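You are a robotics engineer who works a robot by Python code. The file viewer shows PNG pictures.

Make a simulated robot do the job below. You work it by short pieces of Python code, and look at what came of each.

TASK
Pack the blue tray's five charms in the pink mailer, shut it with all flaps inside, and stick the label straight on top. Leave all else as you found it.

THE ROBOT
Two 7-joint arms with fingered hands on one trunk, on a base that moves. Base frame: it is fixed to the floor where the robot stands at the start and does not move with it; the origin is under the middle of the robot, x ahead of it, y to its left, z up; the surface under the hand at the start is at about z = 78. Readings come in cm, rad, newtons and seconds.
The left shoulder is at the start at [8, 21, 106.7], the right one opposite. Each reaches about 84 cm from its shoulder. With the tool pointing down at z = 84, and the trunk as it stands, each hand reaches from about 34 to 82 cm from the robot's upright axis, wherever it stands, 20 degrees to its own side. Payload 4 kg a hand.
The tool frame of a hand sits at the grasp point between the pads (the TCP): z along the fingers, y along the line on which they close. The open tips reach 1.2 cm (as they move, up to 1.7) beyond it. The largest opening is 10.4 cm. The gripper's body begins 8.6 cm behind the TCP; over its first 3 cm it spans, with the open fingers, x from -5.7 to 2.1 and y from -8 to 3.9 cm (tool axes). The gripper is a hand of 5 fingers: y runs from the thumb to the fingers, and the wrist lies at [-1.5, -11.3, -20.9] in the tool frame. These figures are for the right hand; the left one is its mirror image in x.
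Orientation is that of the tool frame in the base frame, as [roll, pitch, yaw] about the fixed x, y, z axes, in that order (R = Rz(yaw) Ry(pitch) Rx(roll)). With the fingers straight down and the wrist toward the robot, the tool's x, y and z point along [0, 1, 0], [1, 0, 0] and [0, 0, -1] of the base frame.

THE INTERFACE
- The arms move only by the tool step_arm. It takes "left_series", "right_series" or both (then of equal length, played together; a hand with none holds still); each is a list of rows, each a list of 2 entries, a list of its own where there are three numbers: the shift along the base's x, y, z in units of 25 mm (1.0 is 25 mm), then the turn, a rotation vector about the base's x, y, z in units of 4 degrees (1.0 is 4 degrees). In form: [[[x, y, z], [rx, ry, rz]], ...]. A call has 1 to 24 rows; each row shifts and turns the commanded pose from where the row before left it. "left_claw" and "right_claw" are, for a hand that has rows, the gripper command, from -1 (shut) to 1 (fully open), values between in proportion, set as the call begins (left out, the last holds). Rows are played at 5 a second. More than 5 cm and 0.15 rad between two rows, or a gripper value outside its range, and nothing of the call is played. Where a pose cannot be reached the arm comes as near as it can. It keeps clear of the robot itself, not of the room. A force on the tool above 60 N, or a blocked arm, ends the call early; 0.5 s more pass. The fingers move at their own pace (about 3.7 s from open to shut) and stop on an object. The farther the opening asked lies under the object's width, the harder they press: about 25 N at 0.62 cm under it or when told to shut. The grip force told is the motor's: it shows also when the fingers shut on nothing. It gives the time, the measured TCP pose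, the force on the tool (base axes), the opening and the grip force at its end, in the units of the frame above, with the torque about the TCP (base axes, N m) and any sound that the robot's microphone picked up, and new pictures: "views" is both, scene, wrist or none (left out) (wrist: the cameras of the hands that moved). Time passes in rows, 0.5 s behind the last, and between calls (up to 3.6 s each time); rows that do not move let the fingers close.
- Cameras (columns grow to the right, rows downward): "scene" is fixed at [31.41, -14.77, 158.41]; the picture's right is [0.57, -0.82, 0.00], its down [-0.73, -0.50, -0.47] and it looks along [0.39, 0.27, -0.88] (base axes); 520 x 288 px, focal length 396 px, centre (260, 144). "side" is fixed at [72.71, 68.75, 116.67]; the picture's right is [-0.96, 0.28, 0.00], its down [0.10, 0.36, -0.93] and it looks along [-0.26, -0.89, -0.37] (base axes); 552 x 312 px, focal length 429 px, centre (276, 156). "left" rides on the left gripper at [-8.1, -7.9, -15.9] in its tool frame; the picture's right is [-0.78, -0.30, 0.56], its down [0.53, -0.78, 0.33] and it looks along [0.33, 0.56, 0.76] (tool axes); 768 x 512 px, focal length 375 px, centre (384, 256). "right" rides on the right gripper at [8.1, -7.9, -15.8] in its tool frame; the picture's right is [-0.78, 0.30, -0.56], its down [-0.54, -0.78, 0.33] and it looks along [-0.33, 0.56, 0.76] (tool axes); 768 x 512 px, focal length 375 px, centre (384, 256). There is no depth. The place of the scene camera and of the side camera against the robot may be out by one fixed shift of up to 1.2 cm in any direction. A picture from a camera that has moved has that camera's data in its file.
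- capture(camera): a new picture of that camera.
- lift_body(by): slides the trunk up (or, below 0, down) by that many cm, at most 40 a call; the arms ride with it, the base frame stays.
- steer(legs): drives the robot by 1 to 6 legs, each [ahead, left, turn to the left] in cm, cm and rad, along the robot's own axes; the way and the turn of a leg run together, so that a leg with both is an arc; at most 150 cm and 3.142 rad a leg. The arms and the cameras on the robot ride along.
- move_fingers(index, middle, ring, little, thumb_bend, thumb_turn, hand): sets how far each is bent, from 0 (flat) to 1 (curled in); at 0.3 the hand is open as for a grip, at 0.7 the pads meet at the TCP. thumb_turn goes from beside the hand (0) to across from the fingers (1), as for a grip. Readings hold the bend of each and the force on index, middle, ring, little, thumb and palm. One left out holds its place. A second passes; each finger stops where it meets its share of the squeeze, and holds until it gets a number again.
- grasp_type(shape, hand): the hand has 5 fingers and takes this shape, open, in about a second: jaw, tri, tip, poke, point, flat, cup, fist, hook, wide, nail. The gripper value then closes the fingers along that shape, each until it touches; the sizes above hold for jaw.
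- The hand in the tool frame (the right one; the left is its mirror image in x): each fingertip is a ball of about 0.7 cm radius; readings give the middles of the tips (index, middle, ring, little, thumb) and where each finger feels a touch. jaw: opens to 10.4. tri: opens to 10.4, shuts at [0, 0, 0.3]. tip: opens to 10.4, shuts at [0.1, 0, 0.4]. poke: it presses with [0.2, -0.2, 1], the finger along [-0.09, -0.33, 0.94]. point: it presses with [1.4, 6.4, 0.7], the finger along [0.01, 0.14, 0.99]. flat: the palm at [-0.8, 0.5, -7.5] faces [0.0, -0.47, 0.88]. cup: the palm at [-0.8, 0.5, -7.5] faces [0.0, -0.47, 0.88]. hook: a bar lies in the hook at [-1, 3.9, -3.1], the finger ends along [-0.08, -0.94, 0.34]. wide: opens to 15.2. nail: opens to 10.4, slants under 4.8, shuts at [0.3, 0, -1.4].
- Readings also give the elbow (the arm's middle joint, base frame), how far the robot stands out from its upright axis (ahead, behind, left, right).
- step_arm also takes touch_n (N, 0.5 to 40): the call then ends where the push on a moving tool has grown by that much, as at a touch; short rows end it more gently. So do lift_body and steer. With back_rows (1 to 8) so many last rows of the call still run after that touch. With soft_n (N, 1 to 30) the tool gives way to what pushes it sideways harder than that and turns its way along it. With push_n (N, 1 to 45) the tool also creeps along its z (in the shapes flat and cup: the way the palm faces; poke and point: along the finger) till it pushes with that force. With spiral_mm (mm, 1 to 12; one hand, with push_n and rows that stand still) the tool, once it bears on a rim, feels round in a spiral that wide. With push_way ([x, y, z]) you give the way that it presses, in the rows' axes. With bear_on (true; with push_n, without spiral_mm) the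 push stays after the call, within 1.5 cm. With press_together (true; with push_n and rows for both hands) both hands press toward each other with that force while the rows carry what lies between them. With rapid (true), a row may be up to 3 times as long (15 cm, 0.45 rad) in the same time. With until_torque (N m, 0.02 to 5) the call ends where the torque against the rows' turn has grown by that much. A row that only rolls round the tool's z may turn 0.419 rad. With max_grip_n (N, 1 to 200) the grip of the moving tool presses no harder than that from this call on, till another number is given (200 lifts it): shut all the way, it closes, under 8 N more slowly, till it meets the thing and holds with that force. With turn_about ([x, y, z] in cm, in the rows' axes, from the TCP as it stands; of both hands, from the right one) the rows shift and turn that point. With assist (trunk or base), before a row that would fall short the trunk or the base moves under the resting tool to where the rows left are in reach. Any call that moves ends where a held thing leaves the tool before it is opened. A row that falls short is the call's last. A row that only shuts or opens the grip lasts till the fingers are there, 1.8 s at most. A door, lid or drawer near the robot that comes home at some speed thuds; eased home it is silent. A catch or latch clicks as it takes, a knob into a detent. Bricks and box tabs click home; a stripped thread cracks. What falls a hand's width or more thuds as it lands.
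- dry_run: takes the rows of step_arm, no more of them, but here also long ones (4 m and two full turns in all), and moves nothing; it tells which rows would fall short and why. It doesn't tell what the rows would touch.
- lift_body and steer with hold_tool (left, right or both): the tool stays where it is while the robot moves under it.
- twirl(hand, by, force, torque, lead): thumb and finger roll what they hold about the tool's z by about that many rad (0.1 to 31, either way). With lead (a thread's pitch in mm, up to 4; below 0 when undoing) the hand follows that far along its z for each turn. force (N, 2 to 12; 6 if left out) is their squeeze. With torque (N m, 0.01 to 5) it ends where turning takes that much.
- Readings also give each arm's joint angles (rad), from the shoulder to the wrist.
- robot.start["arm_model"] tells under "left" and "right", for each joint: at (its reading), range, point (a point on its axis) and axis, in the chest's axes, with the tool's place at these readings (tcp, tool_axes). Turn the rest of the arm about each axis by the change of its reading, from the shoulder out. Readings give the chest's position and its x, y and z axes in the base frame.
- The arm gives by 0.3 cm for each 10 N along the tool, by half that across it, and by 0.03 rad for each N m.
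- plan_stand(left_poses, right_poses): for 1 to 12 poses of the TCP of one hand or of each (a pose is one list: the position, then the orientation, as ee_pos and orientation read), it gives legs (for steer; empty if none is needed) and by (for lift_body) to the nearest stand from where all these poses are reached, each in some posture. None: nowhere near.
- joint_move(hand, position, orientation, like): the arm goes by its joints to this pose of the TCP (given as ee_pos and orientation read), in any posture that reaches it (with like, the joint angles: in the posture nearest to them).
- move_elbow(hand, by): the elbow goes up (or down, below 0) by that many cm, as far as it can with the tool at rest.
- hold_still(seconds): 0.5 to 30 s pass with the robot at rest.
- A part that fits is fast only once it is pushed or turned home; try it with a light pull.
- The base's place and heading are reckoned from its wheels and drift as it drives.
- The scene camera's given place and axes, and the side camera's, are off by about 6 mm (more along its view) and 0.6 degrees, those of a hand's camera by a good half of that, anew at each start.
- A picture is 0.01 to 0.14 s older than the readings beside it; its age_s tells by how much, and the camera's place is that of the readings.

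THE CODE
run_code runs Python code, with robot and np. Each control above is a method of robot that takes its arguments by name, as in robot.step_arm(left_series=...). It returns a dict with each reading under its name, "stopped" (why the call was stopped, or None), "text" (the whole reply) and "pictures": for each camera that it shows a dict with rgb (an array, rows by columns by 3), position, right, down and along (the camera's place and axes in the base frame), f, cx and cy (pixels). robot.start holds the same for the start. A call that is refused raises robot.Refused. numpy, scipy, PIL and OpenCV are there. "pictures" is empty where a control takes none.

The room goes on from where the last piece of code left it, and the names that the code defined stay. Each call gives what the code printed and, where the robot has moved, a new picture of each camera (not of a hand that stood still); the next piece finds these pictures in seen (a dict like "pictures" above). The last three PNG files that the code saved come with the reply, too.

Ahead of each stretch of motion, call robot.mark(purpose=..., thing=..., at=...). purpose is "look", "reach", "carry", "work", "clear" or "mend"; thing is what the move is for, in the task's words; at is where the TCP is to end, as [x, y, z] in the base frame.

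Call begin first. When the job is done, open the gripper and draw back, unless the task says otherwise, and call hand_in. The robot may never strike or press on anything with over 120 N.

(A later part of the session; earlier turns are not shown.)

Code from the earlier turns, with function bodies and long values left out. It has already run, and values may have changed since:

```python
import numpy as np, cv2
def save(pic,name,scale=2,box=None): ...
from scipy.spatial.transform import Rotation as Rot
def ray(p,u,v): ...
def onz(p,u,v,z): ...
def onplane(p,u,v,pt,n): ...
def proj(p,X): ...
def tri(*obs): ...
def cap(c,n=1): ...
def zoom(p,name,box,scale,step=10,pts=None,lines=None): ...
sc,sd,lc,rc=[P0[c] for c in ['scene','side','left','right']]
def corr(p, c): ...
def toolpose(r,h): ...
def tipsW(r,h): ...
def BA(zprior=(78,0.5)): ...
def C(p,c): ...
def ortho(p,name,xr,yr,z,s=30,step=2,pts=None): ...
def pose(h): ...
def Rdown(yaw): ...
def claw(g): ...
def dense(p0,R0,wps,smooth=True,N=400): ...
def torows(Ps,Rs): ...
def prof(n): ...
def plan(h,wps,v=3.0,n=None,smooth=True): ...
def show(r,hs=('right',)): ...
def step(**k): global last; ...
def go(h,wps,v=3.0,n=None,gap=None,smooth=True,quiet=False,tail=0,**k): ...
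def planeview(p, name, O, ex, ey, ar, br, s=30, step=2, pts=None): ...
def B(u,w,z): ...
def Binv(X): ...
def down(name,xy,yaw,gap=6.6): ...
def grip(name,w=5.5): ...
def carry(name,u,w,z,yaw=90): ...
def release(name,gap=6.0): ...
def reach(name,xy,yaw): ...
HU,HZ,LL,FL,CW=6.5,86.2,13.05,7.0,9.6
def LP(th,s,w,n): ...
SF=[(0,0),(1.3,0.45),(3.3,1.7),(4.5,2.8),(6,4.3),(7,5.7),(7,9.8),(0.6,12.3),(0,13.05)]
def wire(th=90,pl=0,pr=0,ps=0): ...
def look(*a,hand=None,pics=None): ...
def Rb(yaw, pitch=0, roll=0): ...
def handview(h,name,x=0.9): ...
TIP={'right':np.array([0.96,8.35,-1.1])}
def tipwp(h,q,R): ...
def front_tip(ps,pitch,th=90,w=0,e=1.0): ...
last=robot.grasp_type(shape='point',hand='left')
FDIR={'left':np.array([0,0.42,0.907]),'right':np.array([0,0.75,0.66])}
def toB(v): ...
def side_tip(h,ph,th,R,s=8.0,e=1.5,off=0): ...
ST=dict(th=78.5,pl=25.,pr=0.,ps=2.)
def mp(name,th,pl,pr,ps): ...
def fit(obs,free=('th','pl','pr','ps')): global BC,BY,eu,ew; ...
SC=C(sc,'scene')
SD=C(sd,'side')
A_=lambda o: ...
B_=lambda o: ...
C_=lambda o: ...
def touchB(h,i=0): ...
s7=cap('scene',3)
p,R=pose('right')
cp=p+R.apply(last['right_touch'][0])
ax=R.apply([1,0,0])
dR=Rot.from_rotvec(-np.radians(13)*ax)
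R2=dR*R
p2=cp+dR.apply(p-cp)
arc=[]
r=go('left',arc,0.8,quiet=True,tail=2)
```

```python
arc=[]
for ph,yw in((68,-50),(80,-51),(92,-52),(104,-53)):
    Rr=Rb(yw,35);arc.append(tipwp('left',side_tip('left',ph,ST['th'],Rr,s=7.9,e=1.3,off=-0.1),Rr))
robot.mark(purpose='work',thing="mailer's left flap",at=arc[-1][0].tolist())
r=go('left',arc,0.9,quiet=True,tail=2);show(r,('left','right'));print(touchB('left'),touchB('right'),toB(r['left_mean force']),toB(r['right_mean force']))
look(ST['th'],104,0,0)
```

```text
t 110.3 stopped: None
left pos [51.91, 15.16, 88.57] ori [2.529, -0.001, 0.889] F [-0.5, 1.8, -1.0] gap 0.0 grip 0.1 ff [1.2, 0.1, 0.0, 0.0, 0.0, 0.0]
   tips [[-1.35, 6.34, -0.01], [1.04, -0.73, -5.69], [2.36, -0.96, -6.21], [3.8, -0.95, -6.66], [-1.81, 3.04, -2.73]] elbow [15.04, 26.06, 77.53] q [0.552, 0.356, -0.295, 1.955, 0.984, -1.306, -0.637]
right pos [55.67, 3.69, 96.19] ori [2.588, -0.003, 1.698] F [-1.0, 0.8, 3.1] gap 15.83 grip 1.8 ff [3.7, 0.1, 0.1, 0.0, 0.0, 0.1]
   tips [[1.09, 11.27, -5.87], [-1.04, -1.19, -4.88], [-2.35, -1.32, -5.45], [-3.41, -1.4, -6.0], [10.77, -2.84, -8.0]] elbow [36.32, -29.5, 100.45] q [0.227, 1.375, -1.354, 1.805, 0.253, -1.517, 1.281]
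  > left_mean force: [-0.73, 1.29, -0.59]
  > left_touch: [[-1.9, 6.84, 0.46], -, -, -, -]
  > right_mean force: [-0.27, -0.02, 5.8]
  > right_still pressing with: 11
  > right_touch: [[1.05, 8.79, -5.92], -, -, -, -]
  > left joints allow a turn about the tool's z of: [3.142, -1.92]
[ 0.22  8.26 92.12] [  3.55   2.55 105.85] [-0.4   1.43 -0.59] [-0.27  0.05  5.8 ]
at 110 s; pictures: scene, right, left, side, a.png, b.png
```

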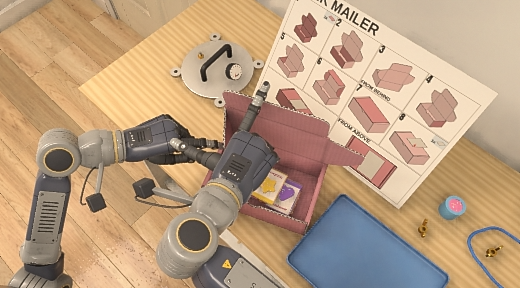

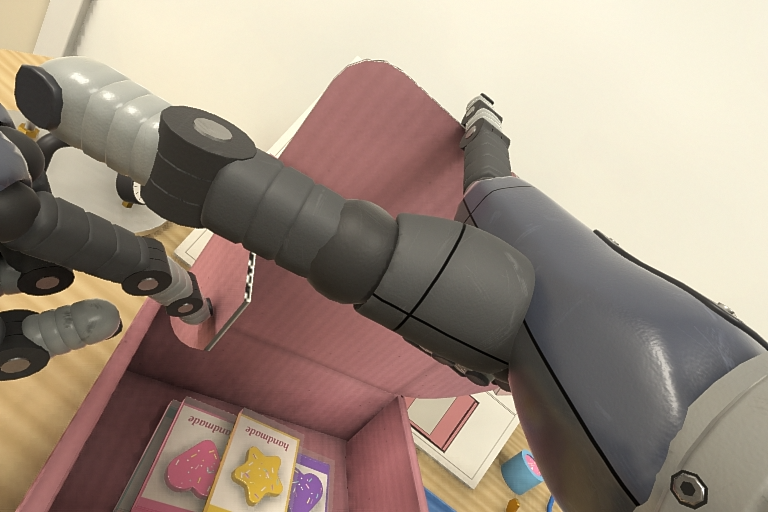

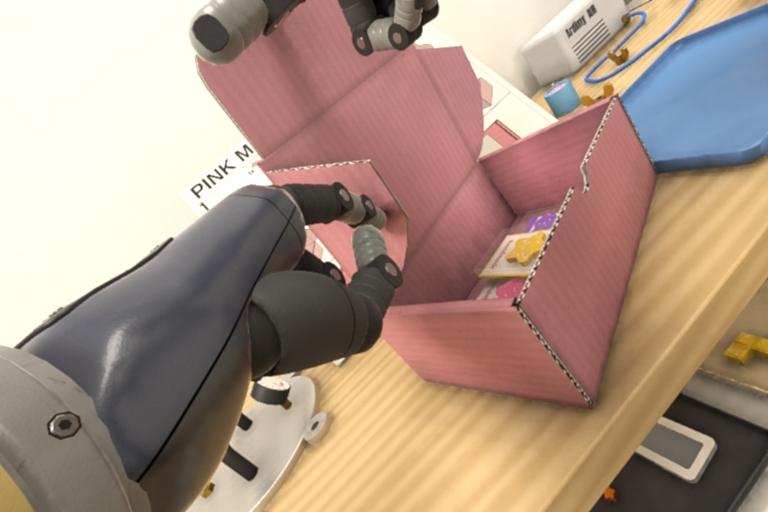

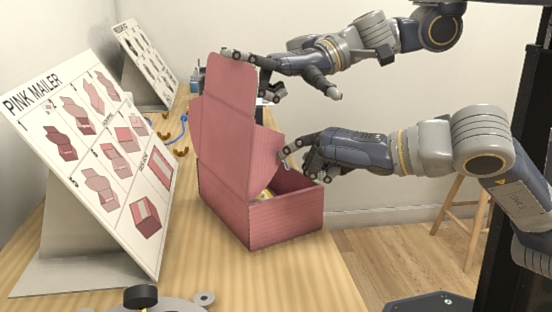

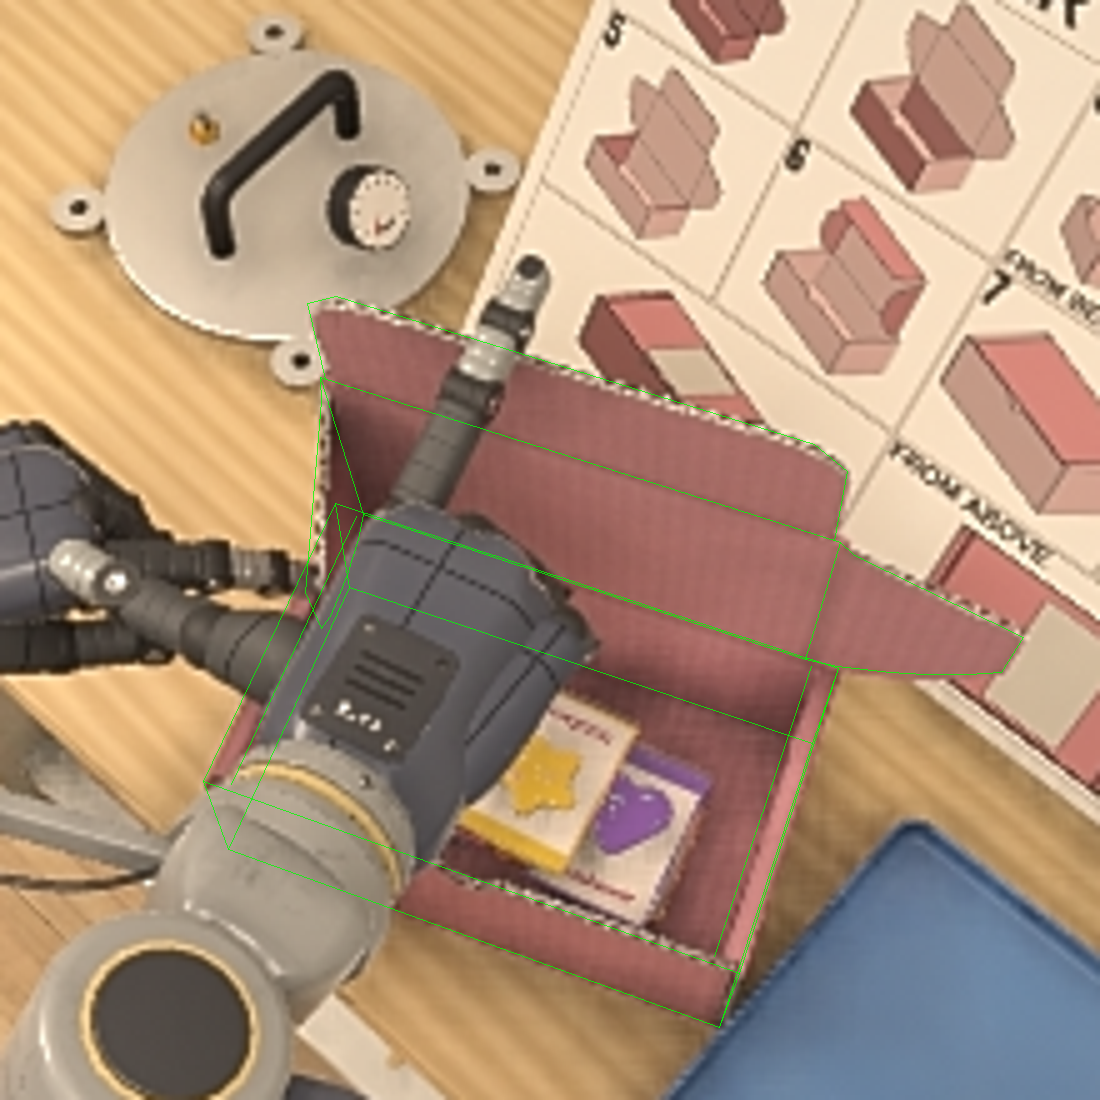

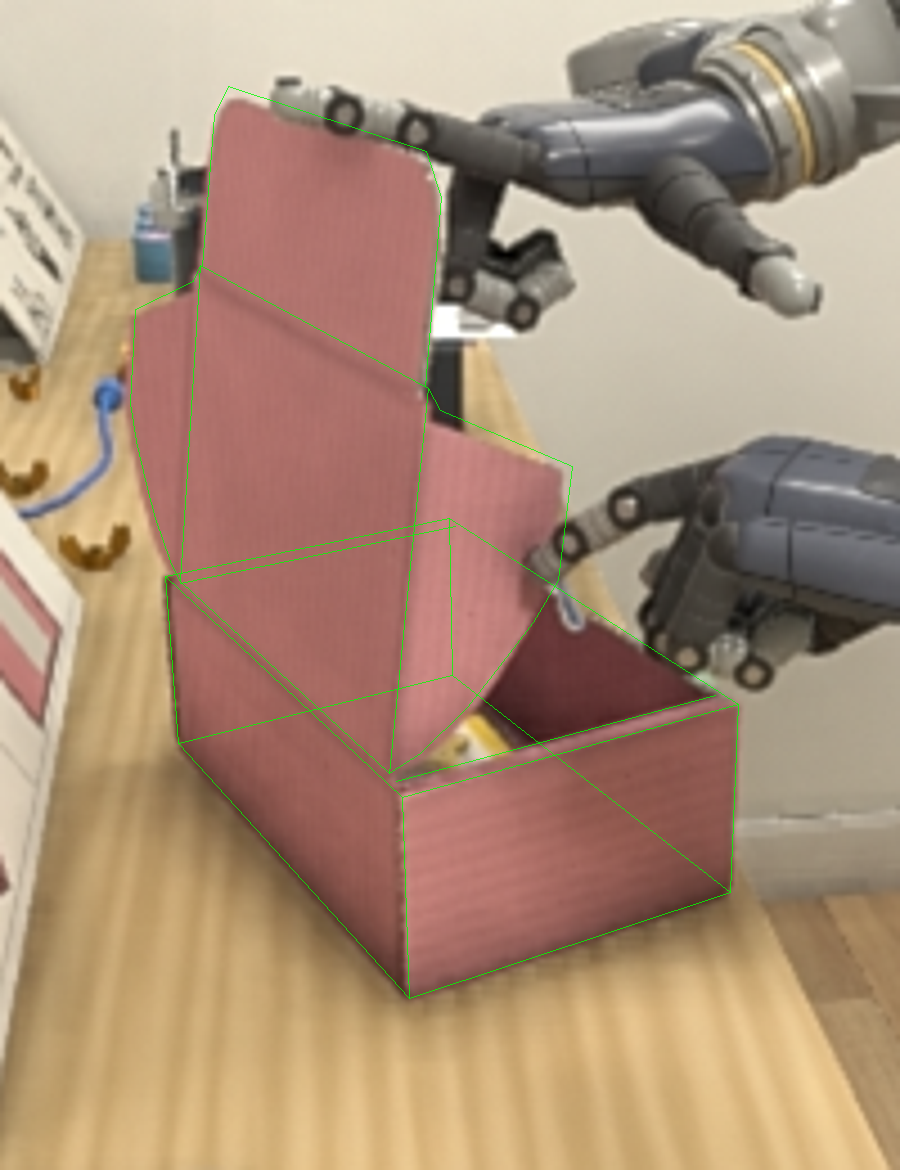

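```python
Rr=Rb(-53,35);wp=tipwp('left',(0.2,11.6,92.8),Rr)
robot.mark(purpose='clear',thing="mailer's left flap",at=wp[0].tolist())
r=go('left',[wp],1.2,quiet=True);show(r,('left','right'));print(touchB('left'),touchB('right'))
look(ST['th'],95,0,0,hand='right')
```

```text
t 111.3 stopped: None
left pos [51.01, 17.57, 88.73] ori [2.529, 0.0, 0.888] F [-0.9, 1.5, -0.2] gap 0.0 grip 0.2 ff [0.8, 0.0, 0.1, 0.1, 0.0, 0.0]
   tips [[-1.3, 6.4, 0.0], [1.04, -0.73, -5.69], [2.36, -0.96, -6.21], [3.8, -0.95, -6.66], [-1.81, 3.04, -2.73]] elbow [14.98, 26.85, 78.15] q [0.642, 0.363, -0.295, 1.955, 1.056, -1.36, -0.674]
right pos [55.65, 3.68, 96.17] ori [2.593, -0.003, 1.698] F [-0.1, 0.9, 3.9] gap 15.82 grip 1.5 ff [2.8, 0.0, 0.0, 0.0, 0.1, 0.0]
   tips [[0.98, 11.31, -5.7], [-1.04, -1.19, -4.88], [-2.35, -1.32, -5.45], [-3.41, -1.4, -6.0], [10.77, -2.84, -8.0]] elbow [36.32, -29.5, 100.45] q [0.227, 1.374, -1.354, 1.803, 0.257, -1.517, 1.281]
  > left_touch: [[-1.92, 7.07, 0.46], -, -, -, -]
  > right_still pressing with: 11
  > right_touch: [[1.14, 8.81, -6.03], -, -, -, -]
  > left joints allow a turn about the tool's z of: [3.142, -1.92]
[ 0.02 10.65 92.42] [  3.55   2.64 105.91]
at 111 s; pictures: scene, left, side, a.png, b.png, c.png
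```

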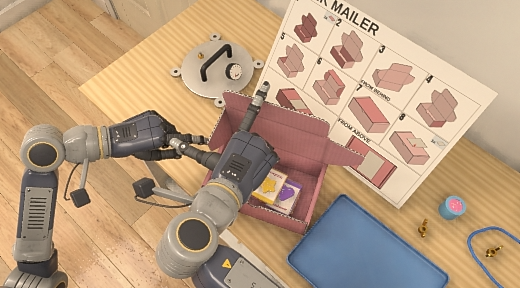

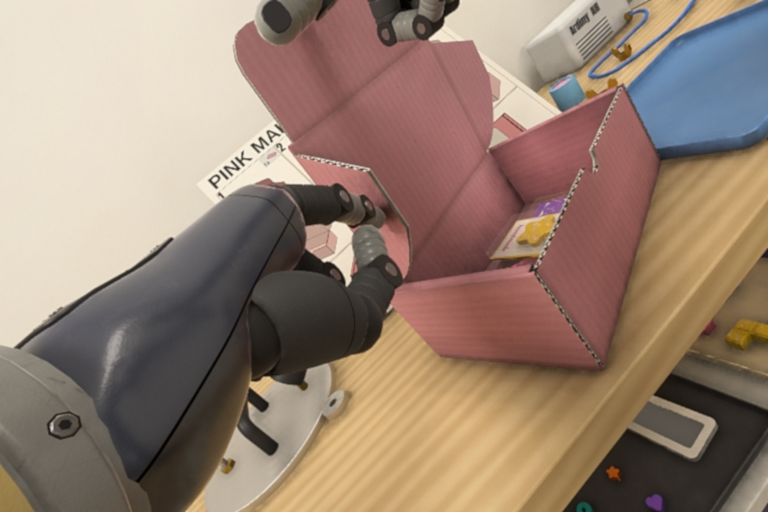

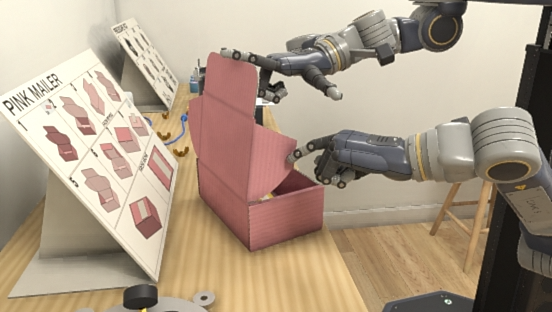

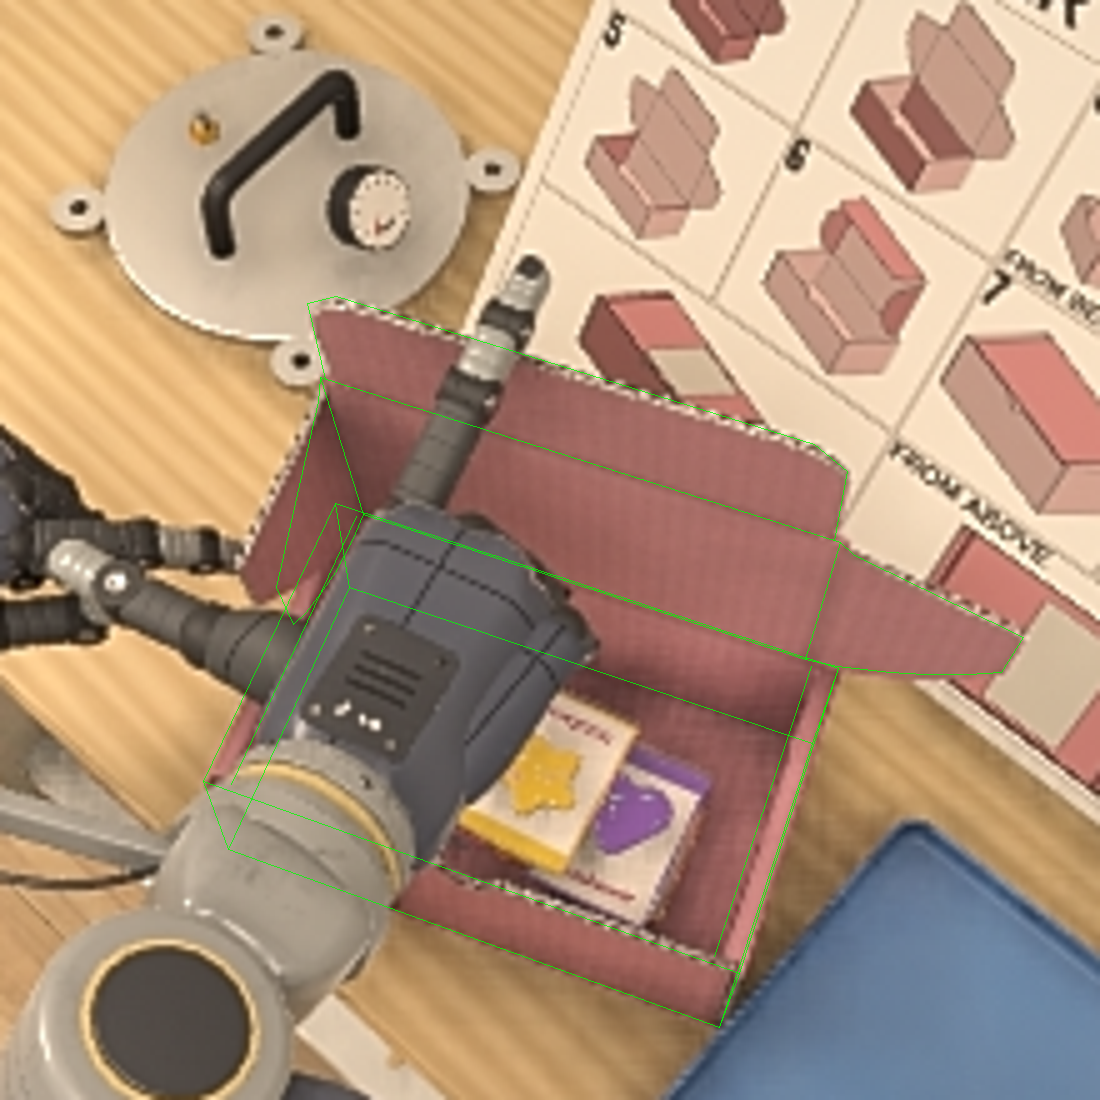

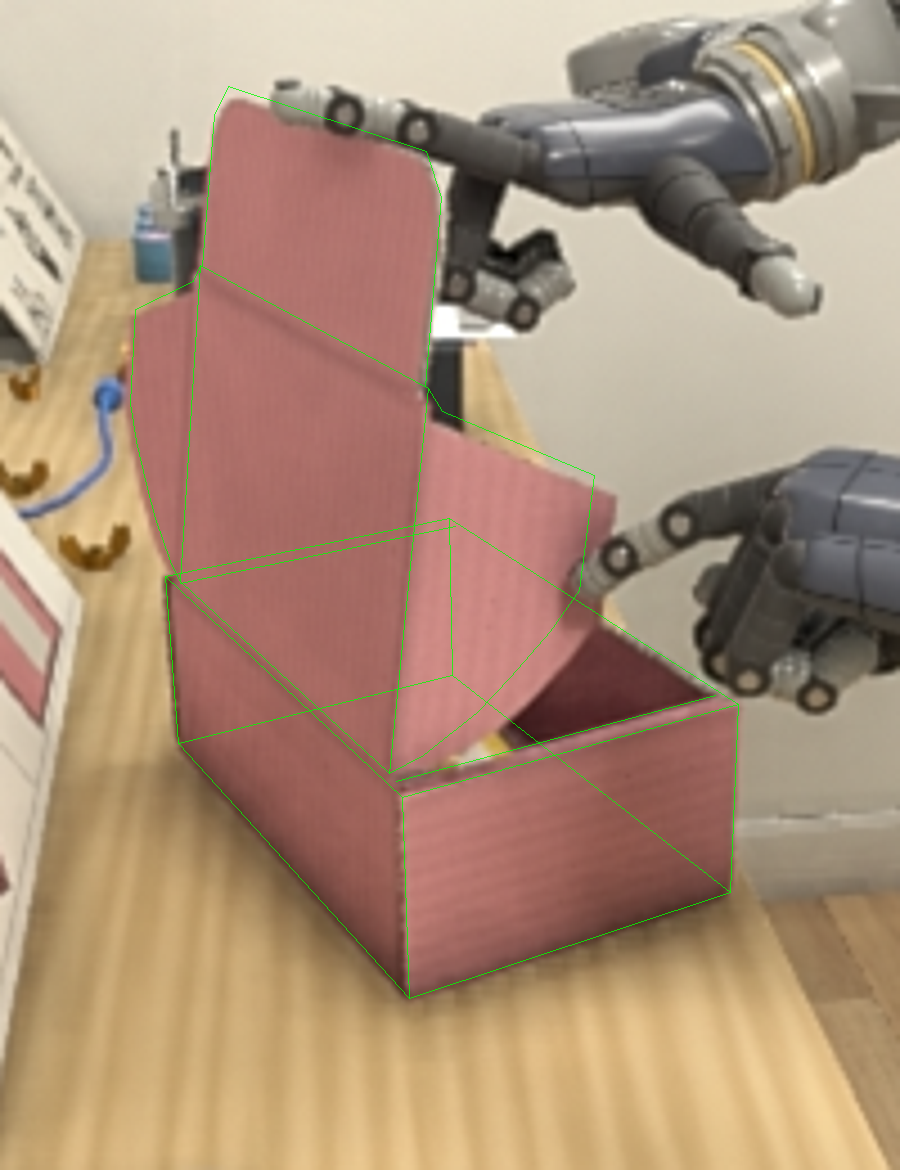

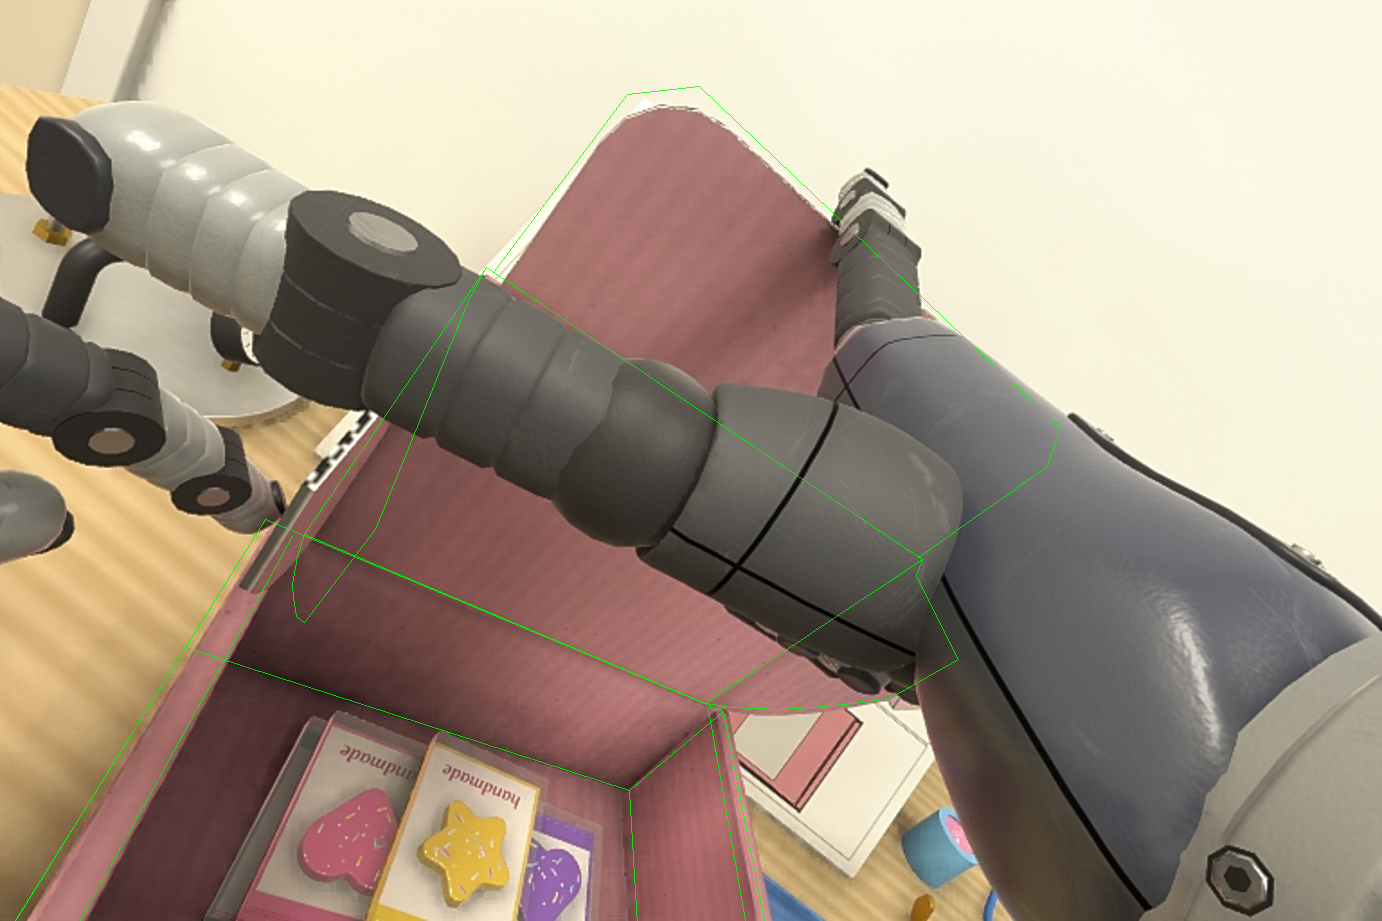

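```python
Rr=Rb(-53,30);wps=[tipwp('left',(0.6,13.8,94.0),Rr),tipwp('left',(1.2,14.8,98.5),Rr)]
robot.mark(purpose='clear',thing="mailer's left flap",at=wps[-1][0].tolist())
r=go('left',wps,1.5,quiet=True);show(r,('left','right'));print(touchB('left'),touchB('right'))
look(ST['th'],50,0,0)
```

```text
t 113.2 stopped: None
left pos [50.66, 21.36, 95.08] ori [2.622, -0.005, 0.891] F [0.1, 0.5, -0.4] gap 9.61 grip 0.1 ff [0.0, 0.0, 0.0, 0.0, 0.0, 0.0]
   tips [[-1.37, 6.24, 0.03], [1.04, -0.73, -5.69], [2.36, -0.96, -6.21], [3.8, -0.95, -6.66], [-1.81, 3.04, -2.73]] elbow [20.84, 31.76, 81.63] q [0.672, 0.658, -0.248, 1.92, 1.098, -1.587, -0.473]
right pos [55.64, 3.69, 96.15] ori [2.593, -0.003, 1.696] F [-1.0, 0.5, 2.8] gap 15.82 grip 1.6 ff [2.9, 0.1, 0.0, 0.1, 0.0, 0.0]
   tips [[1.04, 11.3, -5.82], [-1.04, -1.19, -4.88], [-2.35, -1.32, -5.45], [-3.41, -1.4, -6.0], [10.77, -2.84, -8.0]] elbow [36.32, -29.5, 100.45] q [0.227, 1.374, -1.354, 1.805, 0.257, -1.518, 1.281]
  > right_still pressing with: 11
  > right_touch: [[1.13, 8.73, -6.01], -, -, -, -]
  > left joints allow a turn about the tool's z of: [2.967, -1.396]
None [  3.48   2.64 105.83]
at 113 s; pictures: scene, left, side, a.png, b.png
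```

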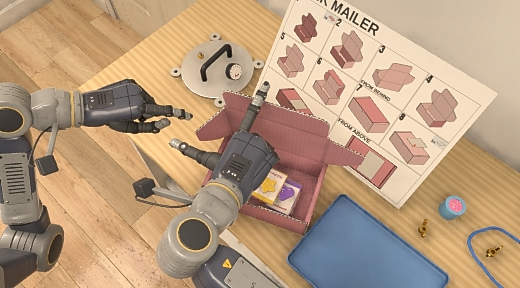

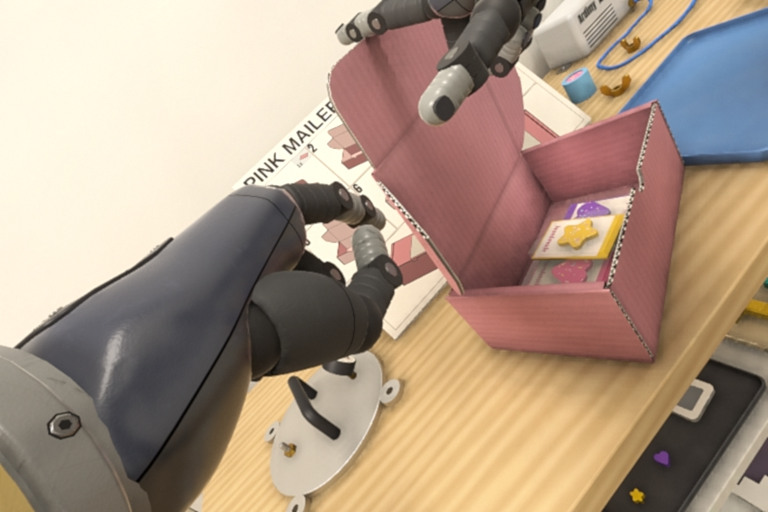

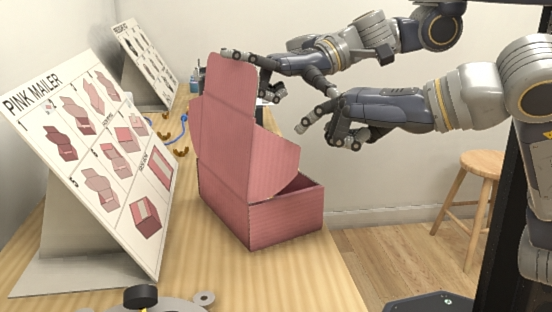

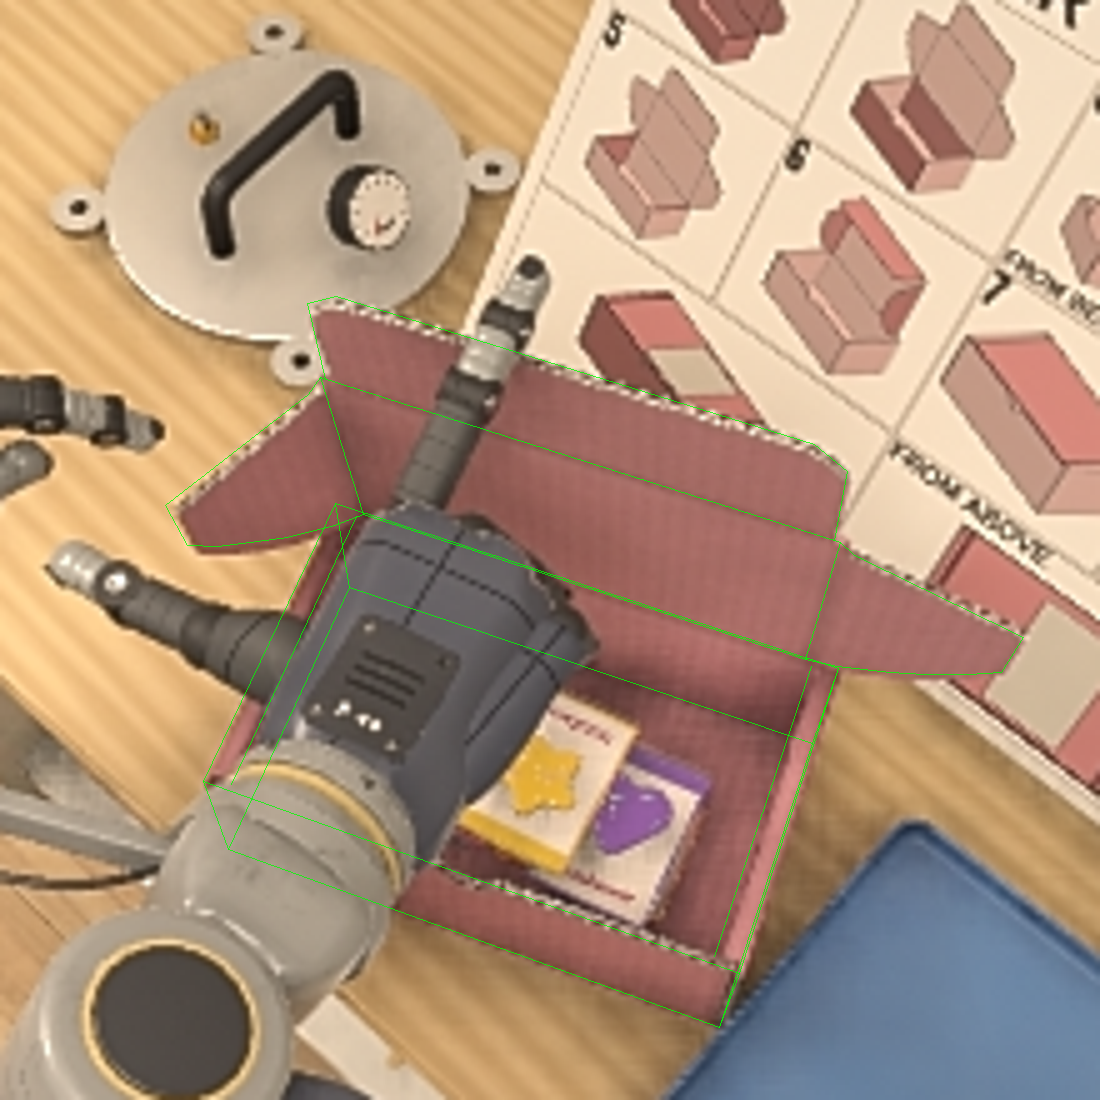

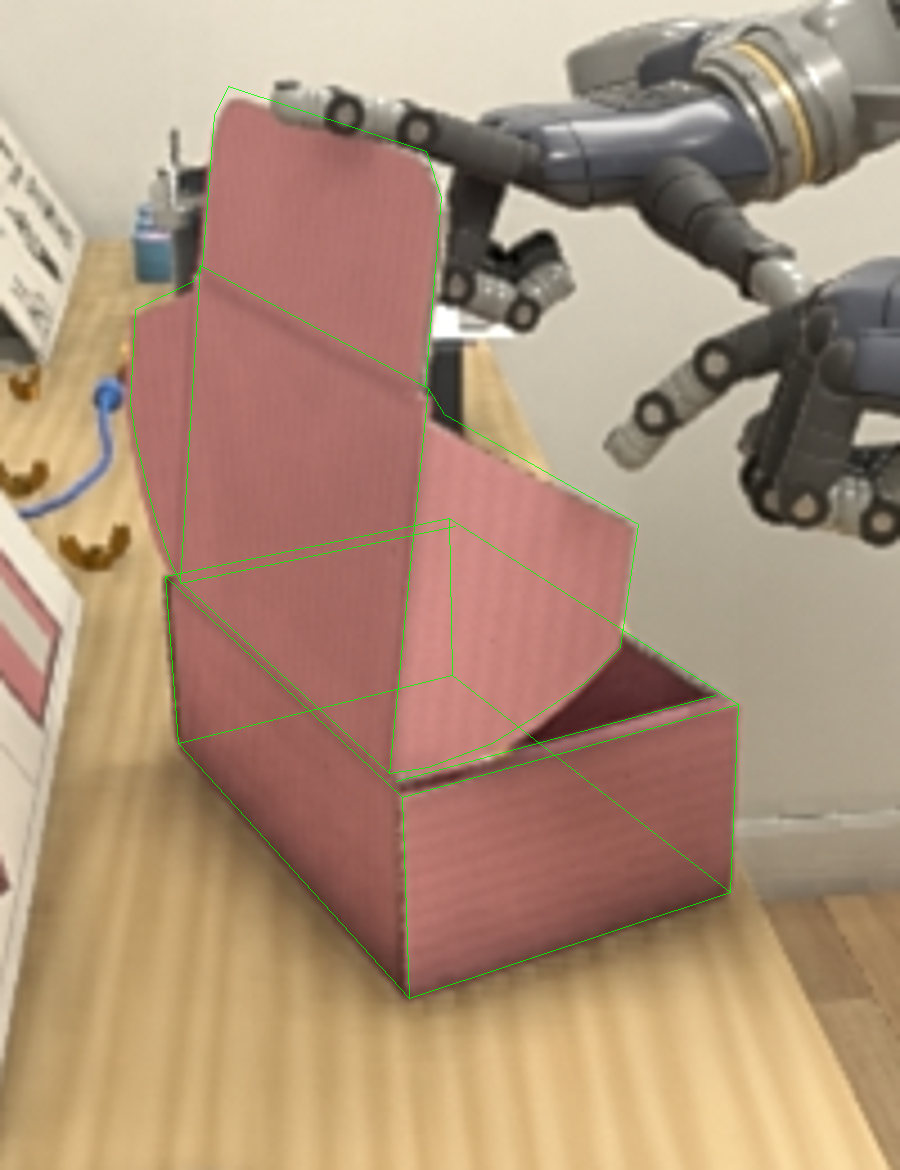

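```python
ST.update(pl=52.,pr=0.,ps=0.)
def handcaps(shape,gap=5):
    c=[]
    mcp=[(0.9,2.8,-8),(-1,3,-8.2),(-2.8,2.7,-8),(-4.6,2,-8)]
    for m in mcp: c.append((m,(m[0]*0.8-0.3,-5,-12.3),1.4))
    c+=[((-1.5,-6.8,-15),(-1.5,-11.3,-20.9),4.0),((8.4,-8.4,-16.5),(8.6,-8.9,-17.2),2.0),((8.4,-8.6,-17),(1.5,-8,-16.5),0.9)]
    def curl(m):
        x=m[0]*0.88;return [(m,(x,m[1],-3.6),0.95),((x,m[1],-3.6),(x,0.2,-3.7),0.85),((x,0.2,-3.7),(x,-0.9,-5.8),0.75)]
    def fing(m,x):
        y=gap/2+0.65;return [(m,(x,4.6+0.08*gap,-3.7),0.95),((x,4.6+0.08*gap,-3.7),(x,y+1.5-0.14*gap,-1.1),0.85),((x,y+1.5-0.14*gap,-1.1),(x,y,0.38),0.72)]
    c+=curl(mcp[2])+curl(mcp[3])
    if shape=='point':
        c+=curl(mcp[1])+[(mcp[0],(1.15,4.9,-3.8),0.95),((1.15,4.9,-3.8),(1.35,6.3,0),0.75),((0.8,-2.7,-9),(2.0,1.2,-3.4),1.2),((2,1.2,-3.4),(1.8,3.05,-2.7),0.85)]
    else:
        y=-gap/2-0.75;c+=fing(mcp[0],0.87 if shape=='tri' else 0.3)+(fing(mcp[1],-0.9) if shape=='tri' else curl(mcp[1]))
        c+=[((0.5,-2.7,-9),(0.3,-3.7,-5),1.4),((0.3,-3.7,-5),(0,y-0.6+0.08*gap,-1.5),1.0),((0,y-0.6+0.08*gap,-1.5),(0,y,0.3),0.82)]
    return c
def balls(h,wp,shape,gap=5):
    P=[];Rr=[]
    for a,b,r in handcaps(shape,gap):
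        n=int(np.linalg.norm(np.subtract(a,b))/0.5)+2;P+=list(np.linspace(a,b,n));Rr+=[r]*n
    P=np.array(P)*([-1,1,1] if h=='left' else 1);return wp[0]+wp[1].apply(P),np.array(Rr),P
def hh(a,b):
    D=np.linalg.norm(a[0][:,None]-b[0][None],axis=2)-a[1][:,None]-b[1][None];i,j=np.unravel_index(D.argmin(),D.shape);return round(D.min(),1),a[2][i].round(1).tolist(),b[2][j].round(1).tolist()
def boxpts(th,pl,pr,ps):
    o={};g=lambda a,b:np.linspace(a,b,int(abs(b-a)/0.4)+2)
    o['lid']=[LP(th,s,w,0) for s in g(0,LL) for w in g(-CW,CW)]
    for k,sg,ph in(('L',1,pl),('R',-1,pr)):
        f=np.radians(ph);o[k]=[LP(th,s,sg*(CW+d*np.cos(f)),d*np.sin(f)) for d in g(0,7) for s in g(np.interp(d,*zip(*SF[:6])),12.4-0.39*d)]
    f=np.radians(ps);o['F']=[LP(th,LL+d*np.cos(f),w,d*np.sin(f)) for d in g(0,6.9) for w in g(-9.3,9.3)]
    o['wall']=[(u,w,z) for z in(80,83,85.85) for u in g(-6.5,6.5) for w in(-10.8,-10.1,10.1,10.8)]+[(u,w,z) for z in(80,83,85.85) for u in(-6.5,6.5) for w in g(-10.8,10.8)]
    return {k:np.array(v) for k,v in o.items()}
from scipy.spatial import cKDTree
def hb(a,*st):
    q=Binv(a[0]);out={}
    for k,v in boxpts(*st).items():
        d=cKDTree(v).query(q)[0]-a[1]-0.15;i=d.argmin()
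        if d[i]<1.5: out[k]=(round(float(d[i]),1),a[2][i].round(1).tolist())
    return out
LL=12.9;FL=6.95
TIP['left']=np.array([-1.35,6.28,0.0]);TIPP=np.array([1.35,6.3,0.0]);FA=67
tw=lambda h,q,R,t:(B(*q)-R.apply(t),R)
for yl,pl_ in((-45,30),(-50,40),(-55,35)):
  Lw=tipwp('left',LP(90,12.6,5.8,0.9),Rb(yl,pl_));La=balls('left',Lw,'point')
  print('left',yl,pl_,hb(La,90,52,0,0),hb(La,90,52,0,35))
  for ps in(0,20,35):
    Rr=Rb(28,40);Ra=balls('right',tw('right',front_tip(ps,40,w=2.5,e=1.3),Rr,TIPP),'point');print('  ',ps,hh(La,Ra),hb(Ra,90,52,0,ps))
```

```text
left -45 30 {'lid': (0.0, [-1.4, 6.3, 0.0]), 'L': (1.3, [0.9, 0.2, -3.7]), 'F': (0.0, [-1.4, 6.3, 0.0])} {'lid': (0.0, [-1.4, 6.3, 0.0]), 'L': (1.3, [0.9, 0.2, -3.7]), 'F': (0.0, [-1.2, 4.9, -3.8])}
   0 (np.float64(6.8), [-1.3, 5.7, -1.7], [1.4, 6.3, 0.0]) {'F': (-0.2, [-4.0, 2.0, -3.6])}
   20 (np.float64(5.7), [-1.2, 4.9, -3.8], [1.4, 6.3, 0.0]) {'F': (-0.2, [-4.0, 2.0, -3.6])}
   35 (np.float64(5.0), [-1.2, 4.9, -3.8], [1.4, 6.3, 0.0]) {'F': (-0.2, [-4.0, 2.0, -3.6])}
left -50 40 {'lid': (0.0, [-1.4, 6.3, 0.0]), 'L': (-0.1, [0.9, 0.2, -3.7]), 'F': (0.0, [-1.4, 6.3, 0.0])} {'lid': (0.0, [-1.4, 6.3, 0.0]), 'L': (-0.1, [0.9, 0.2, -3.7]), 'F': (0.0, [-1.4, 6.3, 0.0])}
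   0 (np.float64(6.9), [-1.4, 6.3, 0.0], [1.4, 6.3, 0.0]) {'F': (-0.2, [-4.0, 2.0, -3.6])}
   20 (np.float64(6.1), [-1.3, 5.8, -1.3], [1.4, 6.3, 0.0]) {'F': (-0.2, [-4.0, 2.0, -3.6])}
   35 (np.float64(5.4), [-1.3, 5.8, -1.3], [1.4, 6.3, 0.0]) {'F': (-0.2, [-4.0, 2.0, -3.6])}
left -55 35 {'lid': (0.0, [-1.4, 6.3, 0.0]), 'L': (0.6, [0.9, 0.2, -3.7]), 'F': (0.0, [-1.4, 6.3, 0.0])} {'lid': (0.0, [-1.4, 6.3, 0.0]), 'L': (0.6, [0.9, 0.2, -3.7]), 'F': (-0.1, [-1.2, 4.9, -3.8])}
   0 (np.float64(6.9), [-1.3, 6.0, -0.8], [1.4, 6.3, 0.0]) {'F': (-0.2, [-4.0, 2.0, -3.6])}
   20 (np.float64(6.0), [-1.3, 5.7, -1.7], [1.4, 6.3, 0.0]) {'F': (-0.2, [-4.0, 2.0, -3.6])}
   35 (np.float64(5.4), [-1.3, 5.7, -1.7], [1.4, 6.3, 0.0]) {'F': (-0.2, [-4.0, 2.0, -3.6])}
at 113 s; pictures: none, as the robot has not moved
```

```python
Lw=tipwp('left',LP(90,12.6,5.8,0.9),Rb(-45,30));La=balls('left',Lw,'point')
for ps in(0,20,35,70):
    Rr=Rb(3,38);Ra=balls('right',tw('right',front_tip(ps,38,w=3,e=1.3),Rr,TIPP),'point');print('  ',ps,hh(La,Ra),hb(Ra,90,52,0,ps))
p,R=pose('right');wp=tw('right',(7.2,3,108.6),Rb(3,38),TIPP)
robot.mark(purpose='reach',thing="mailer's front flap",at=wp[0].tolist())
r=go('right',[(p+[0.3,0,3.5],R),wp],2,quiet=True)
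last=robot.grasp_type(shape='point',hand='right');show(last)
look(89,52,0,0)
```

```text
0 (np.float64(4.0), [-8.4, -8.4, -16.5], [8.4, -8.4, -16.5]) {'F': (0.0, [1.3, 5.8, -1.3])}
   20 (np.float64(4.1), [-8.4, -8.4, -16.5], [8.4, -8.4, -16.5]) {'F': (0.0, [1.3, 5.8, -1.3])}
   35 (np.float64(4.3), [-8.6, -8.9, -17.2], [8.4, -8.4, -16.5]) {'F': (-0.0, [1.3, 5.8, -1.3])}
   70 (np.float64(3.7), [-1.2, 5.5, -2.1], [1.4, 6.3, 0.0]) {'F': (-0.0, [1.4, 6.3, 0.0])}
t 116.7 stopped: None
right pos [59.04, 3.77, 104.62] ori [2.486, 0.002, 1.867] F [-0.3, 0.0, -0.2] gap 0.03 grip 0.1 ff [0.0, 0.1, 0.0, 0.0, 0.1, 0.0]
   tips [[1.31, 6.76, -0.26], [-1.06, -0.72, -5.5], [-2.51, -1.12, -5.63], [-3.83, -1.04, -6.22], [1.71, 3.45, -2.79]] elbow [35.83, -32.07, 102.76] q [0.307, 1.475, -1.196, 1.744, 0.401, -1.271, 1.054]
at 117 s; pictures: scene, right, side, a.png, b.png
```

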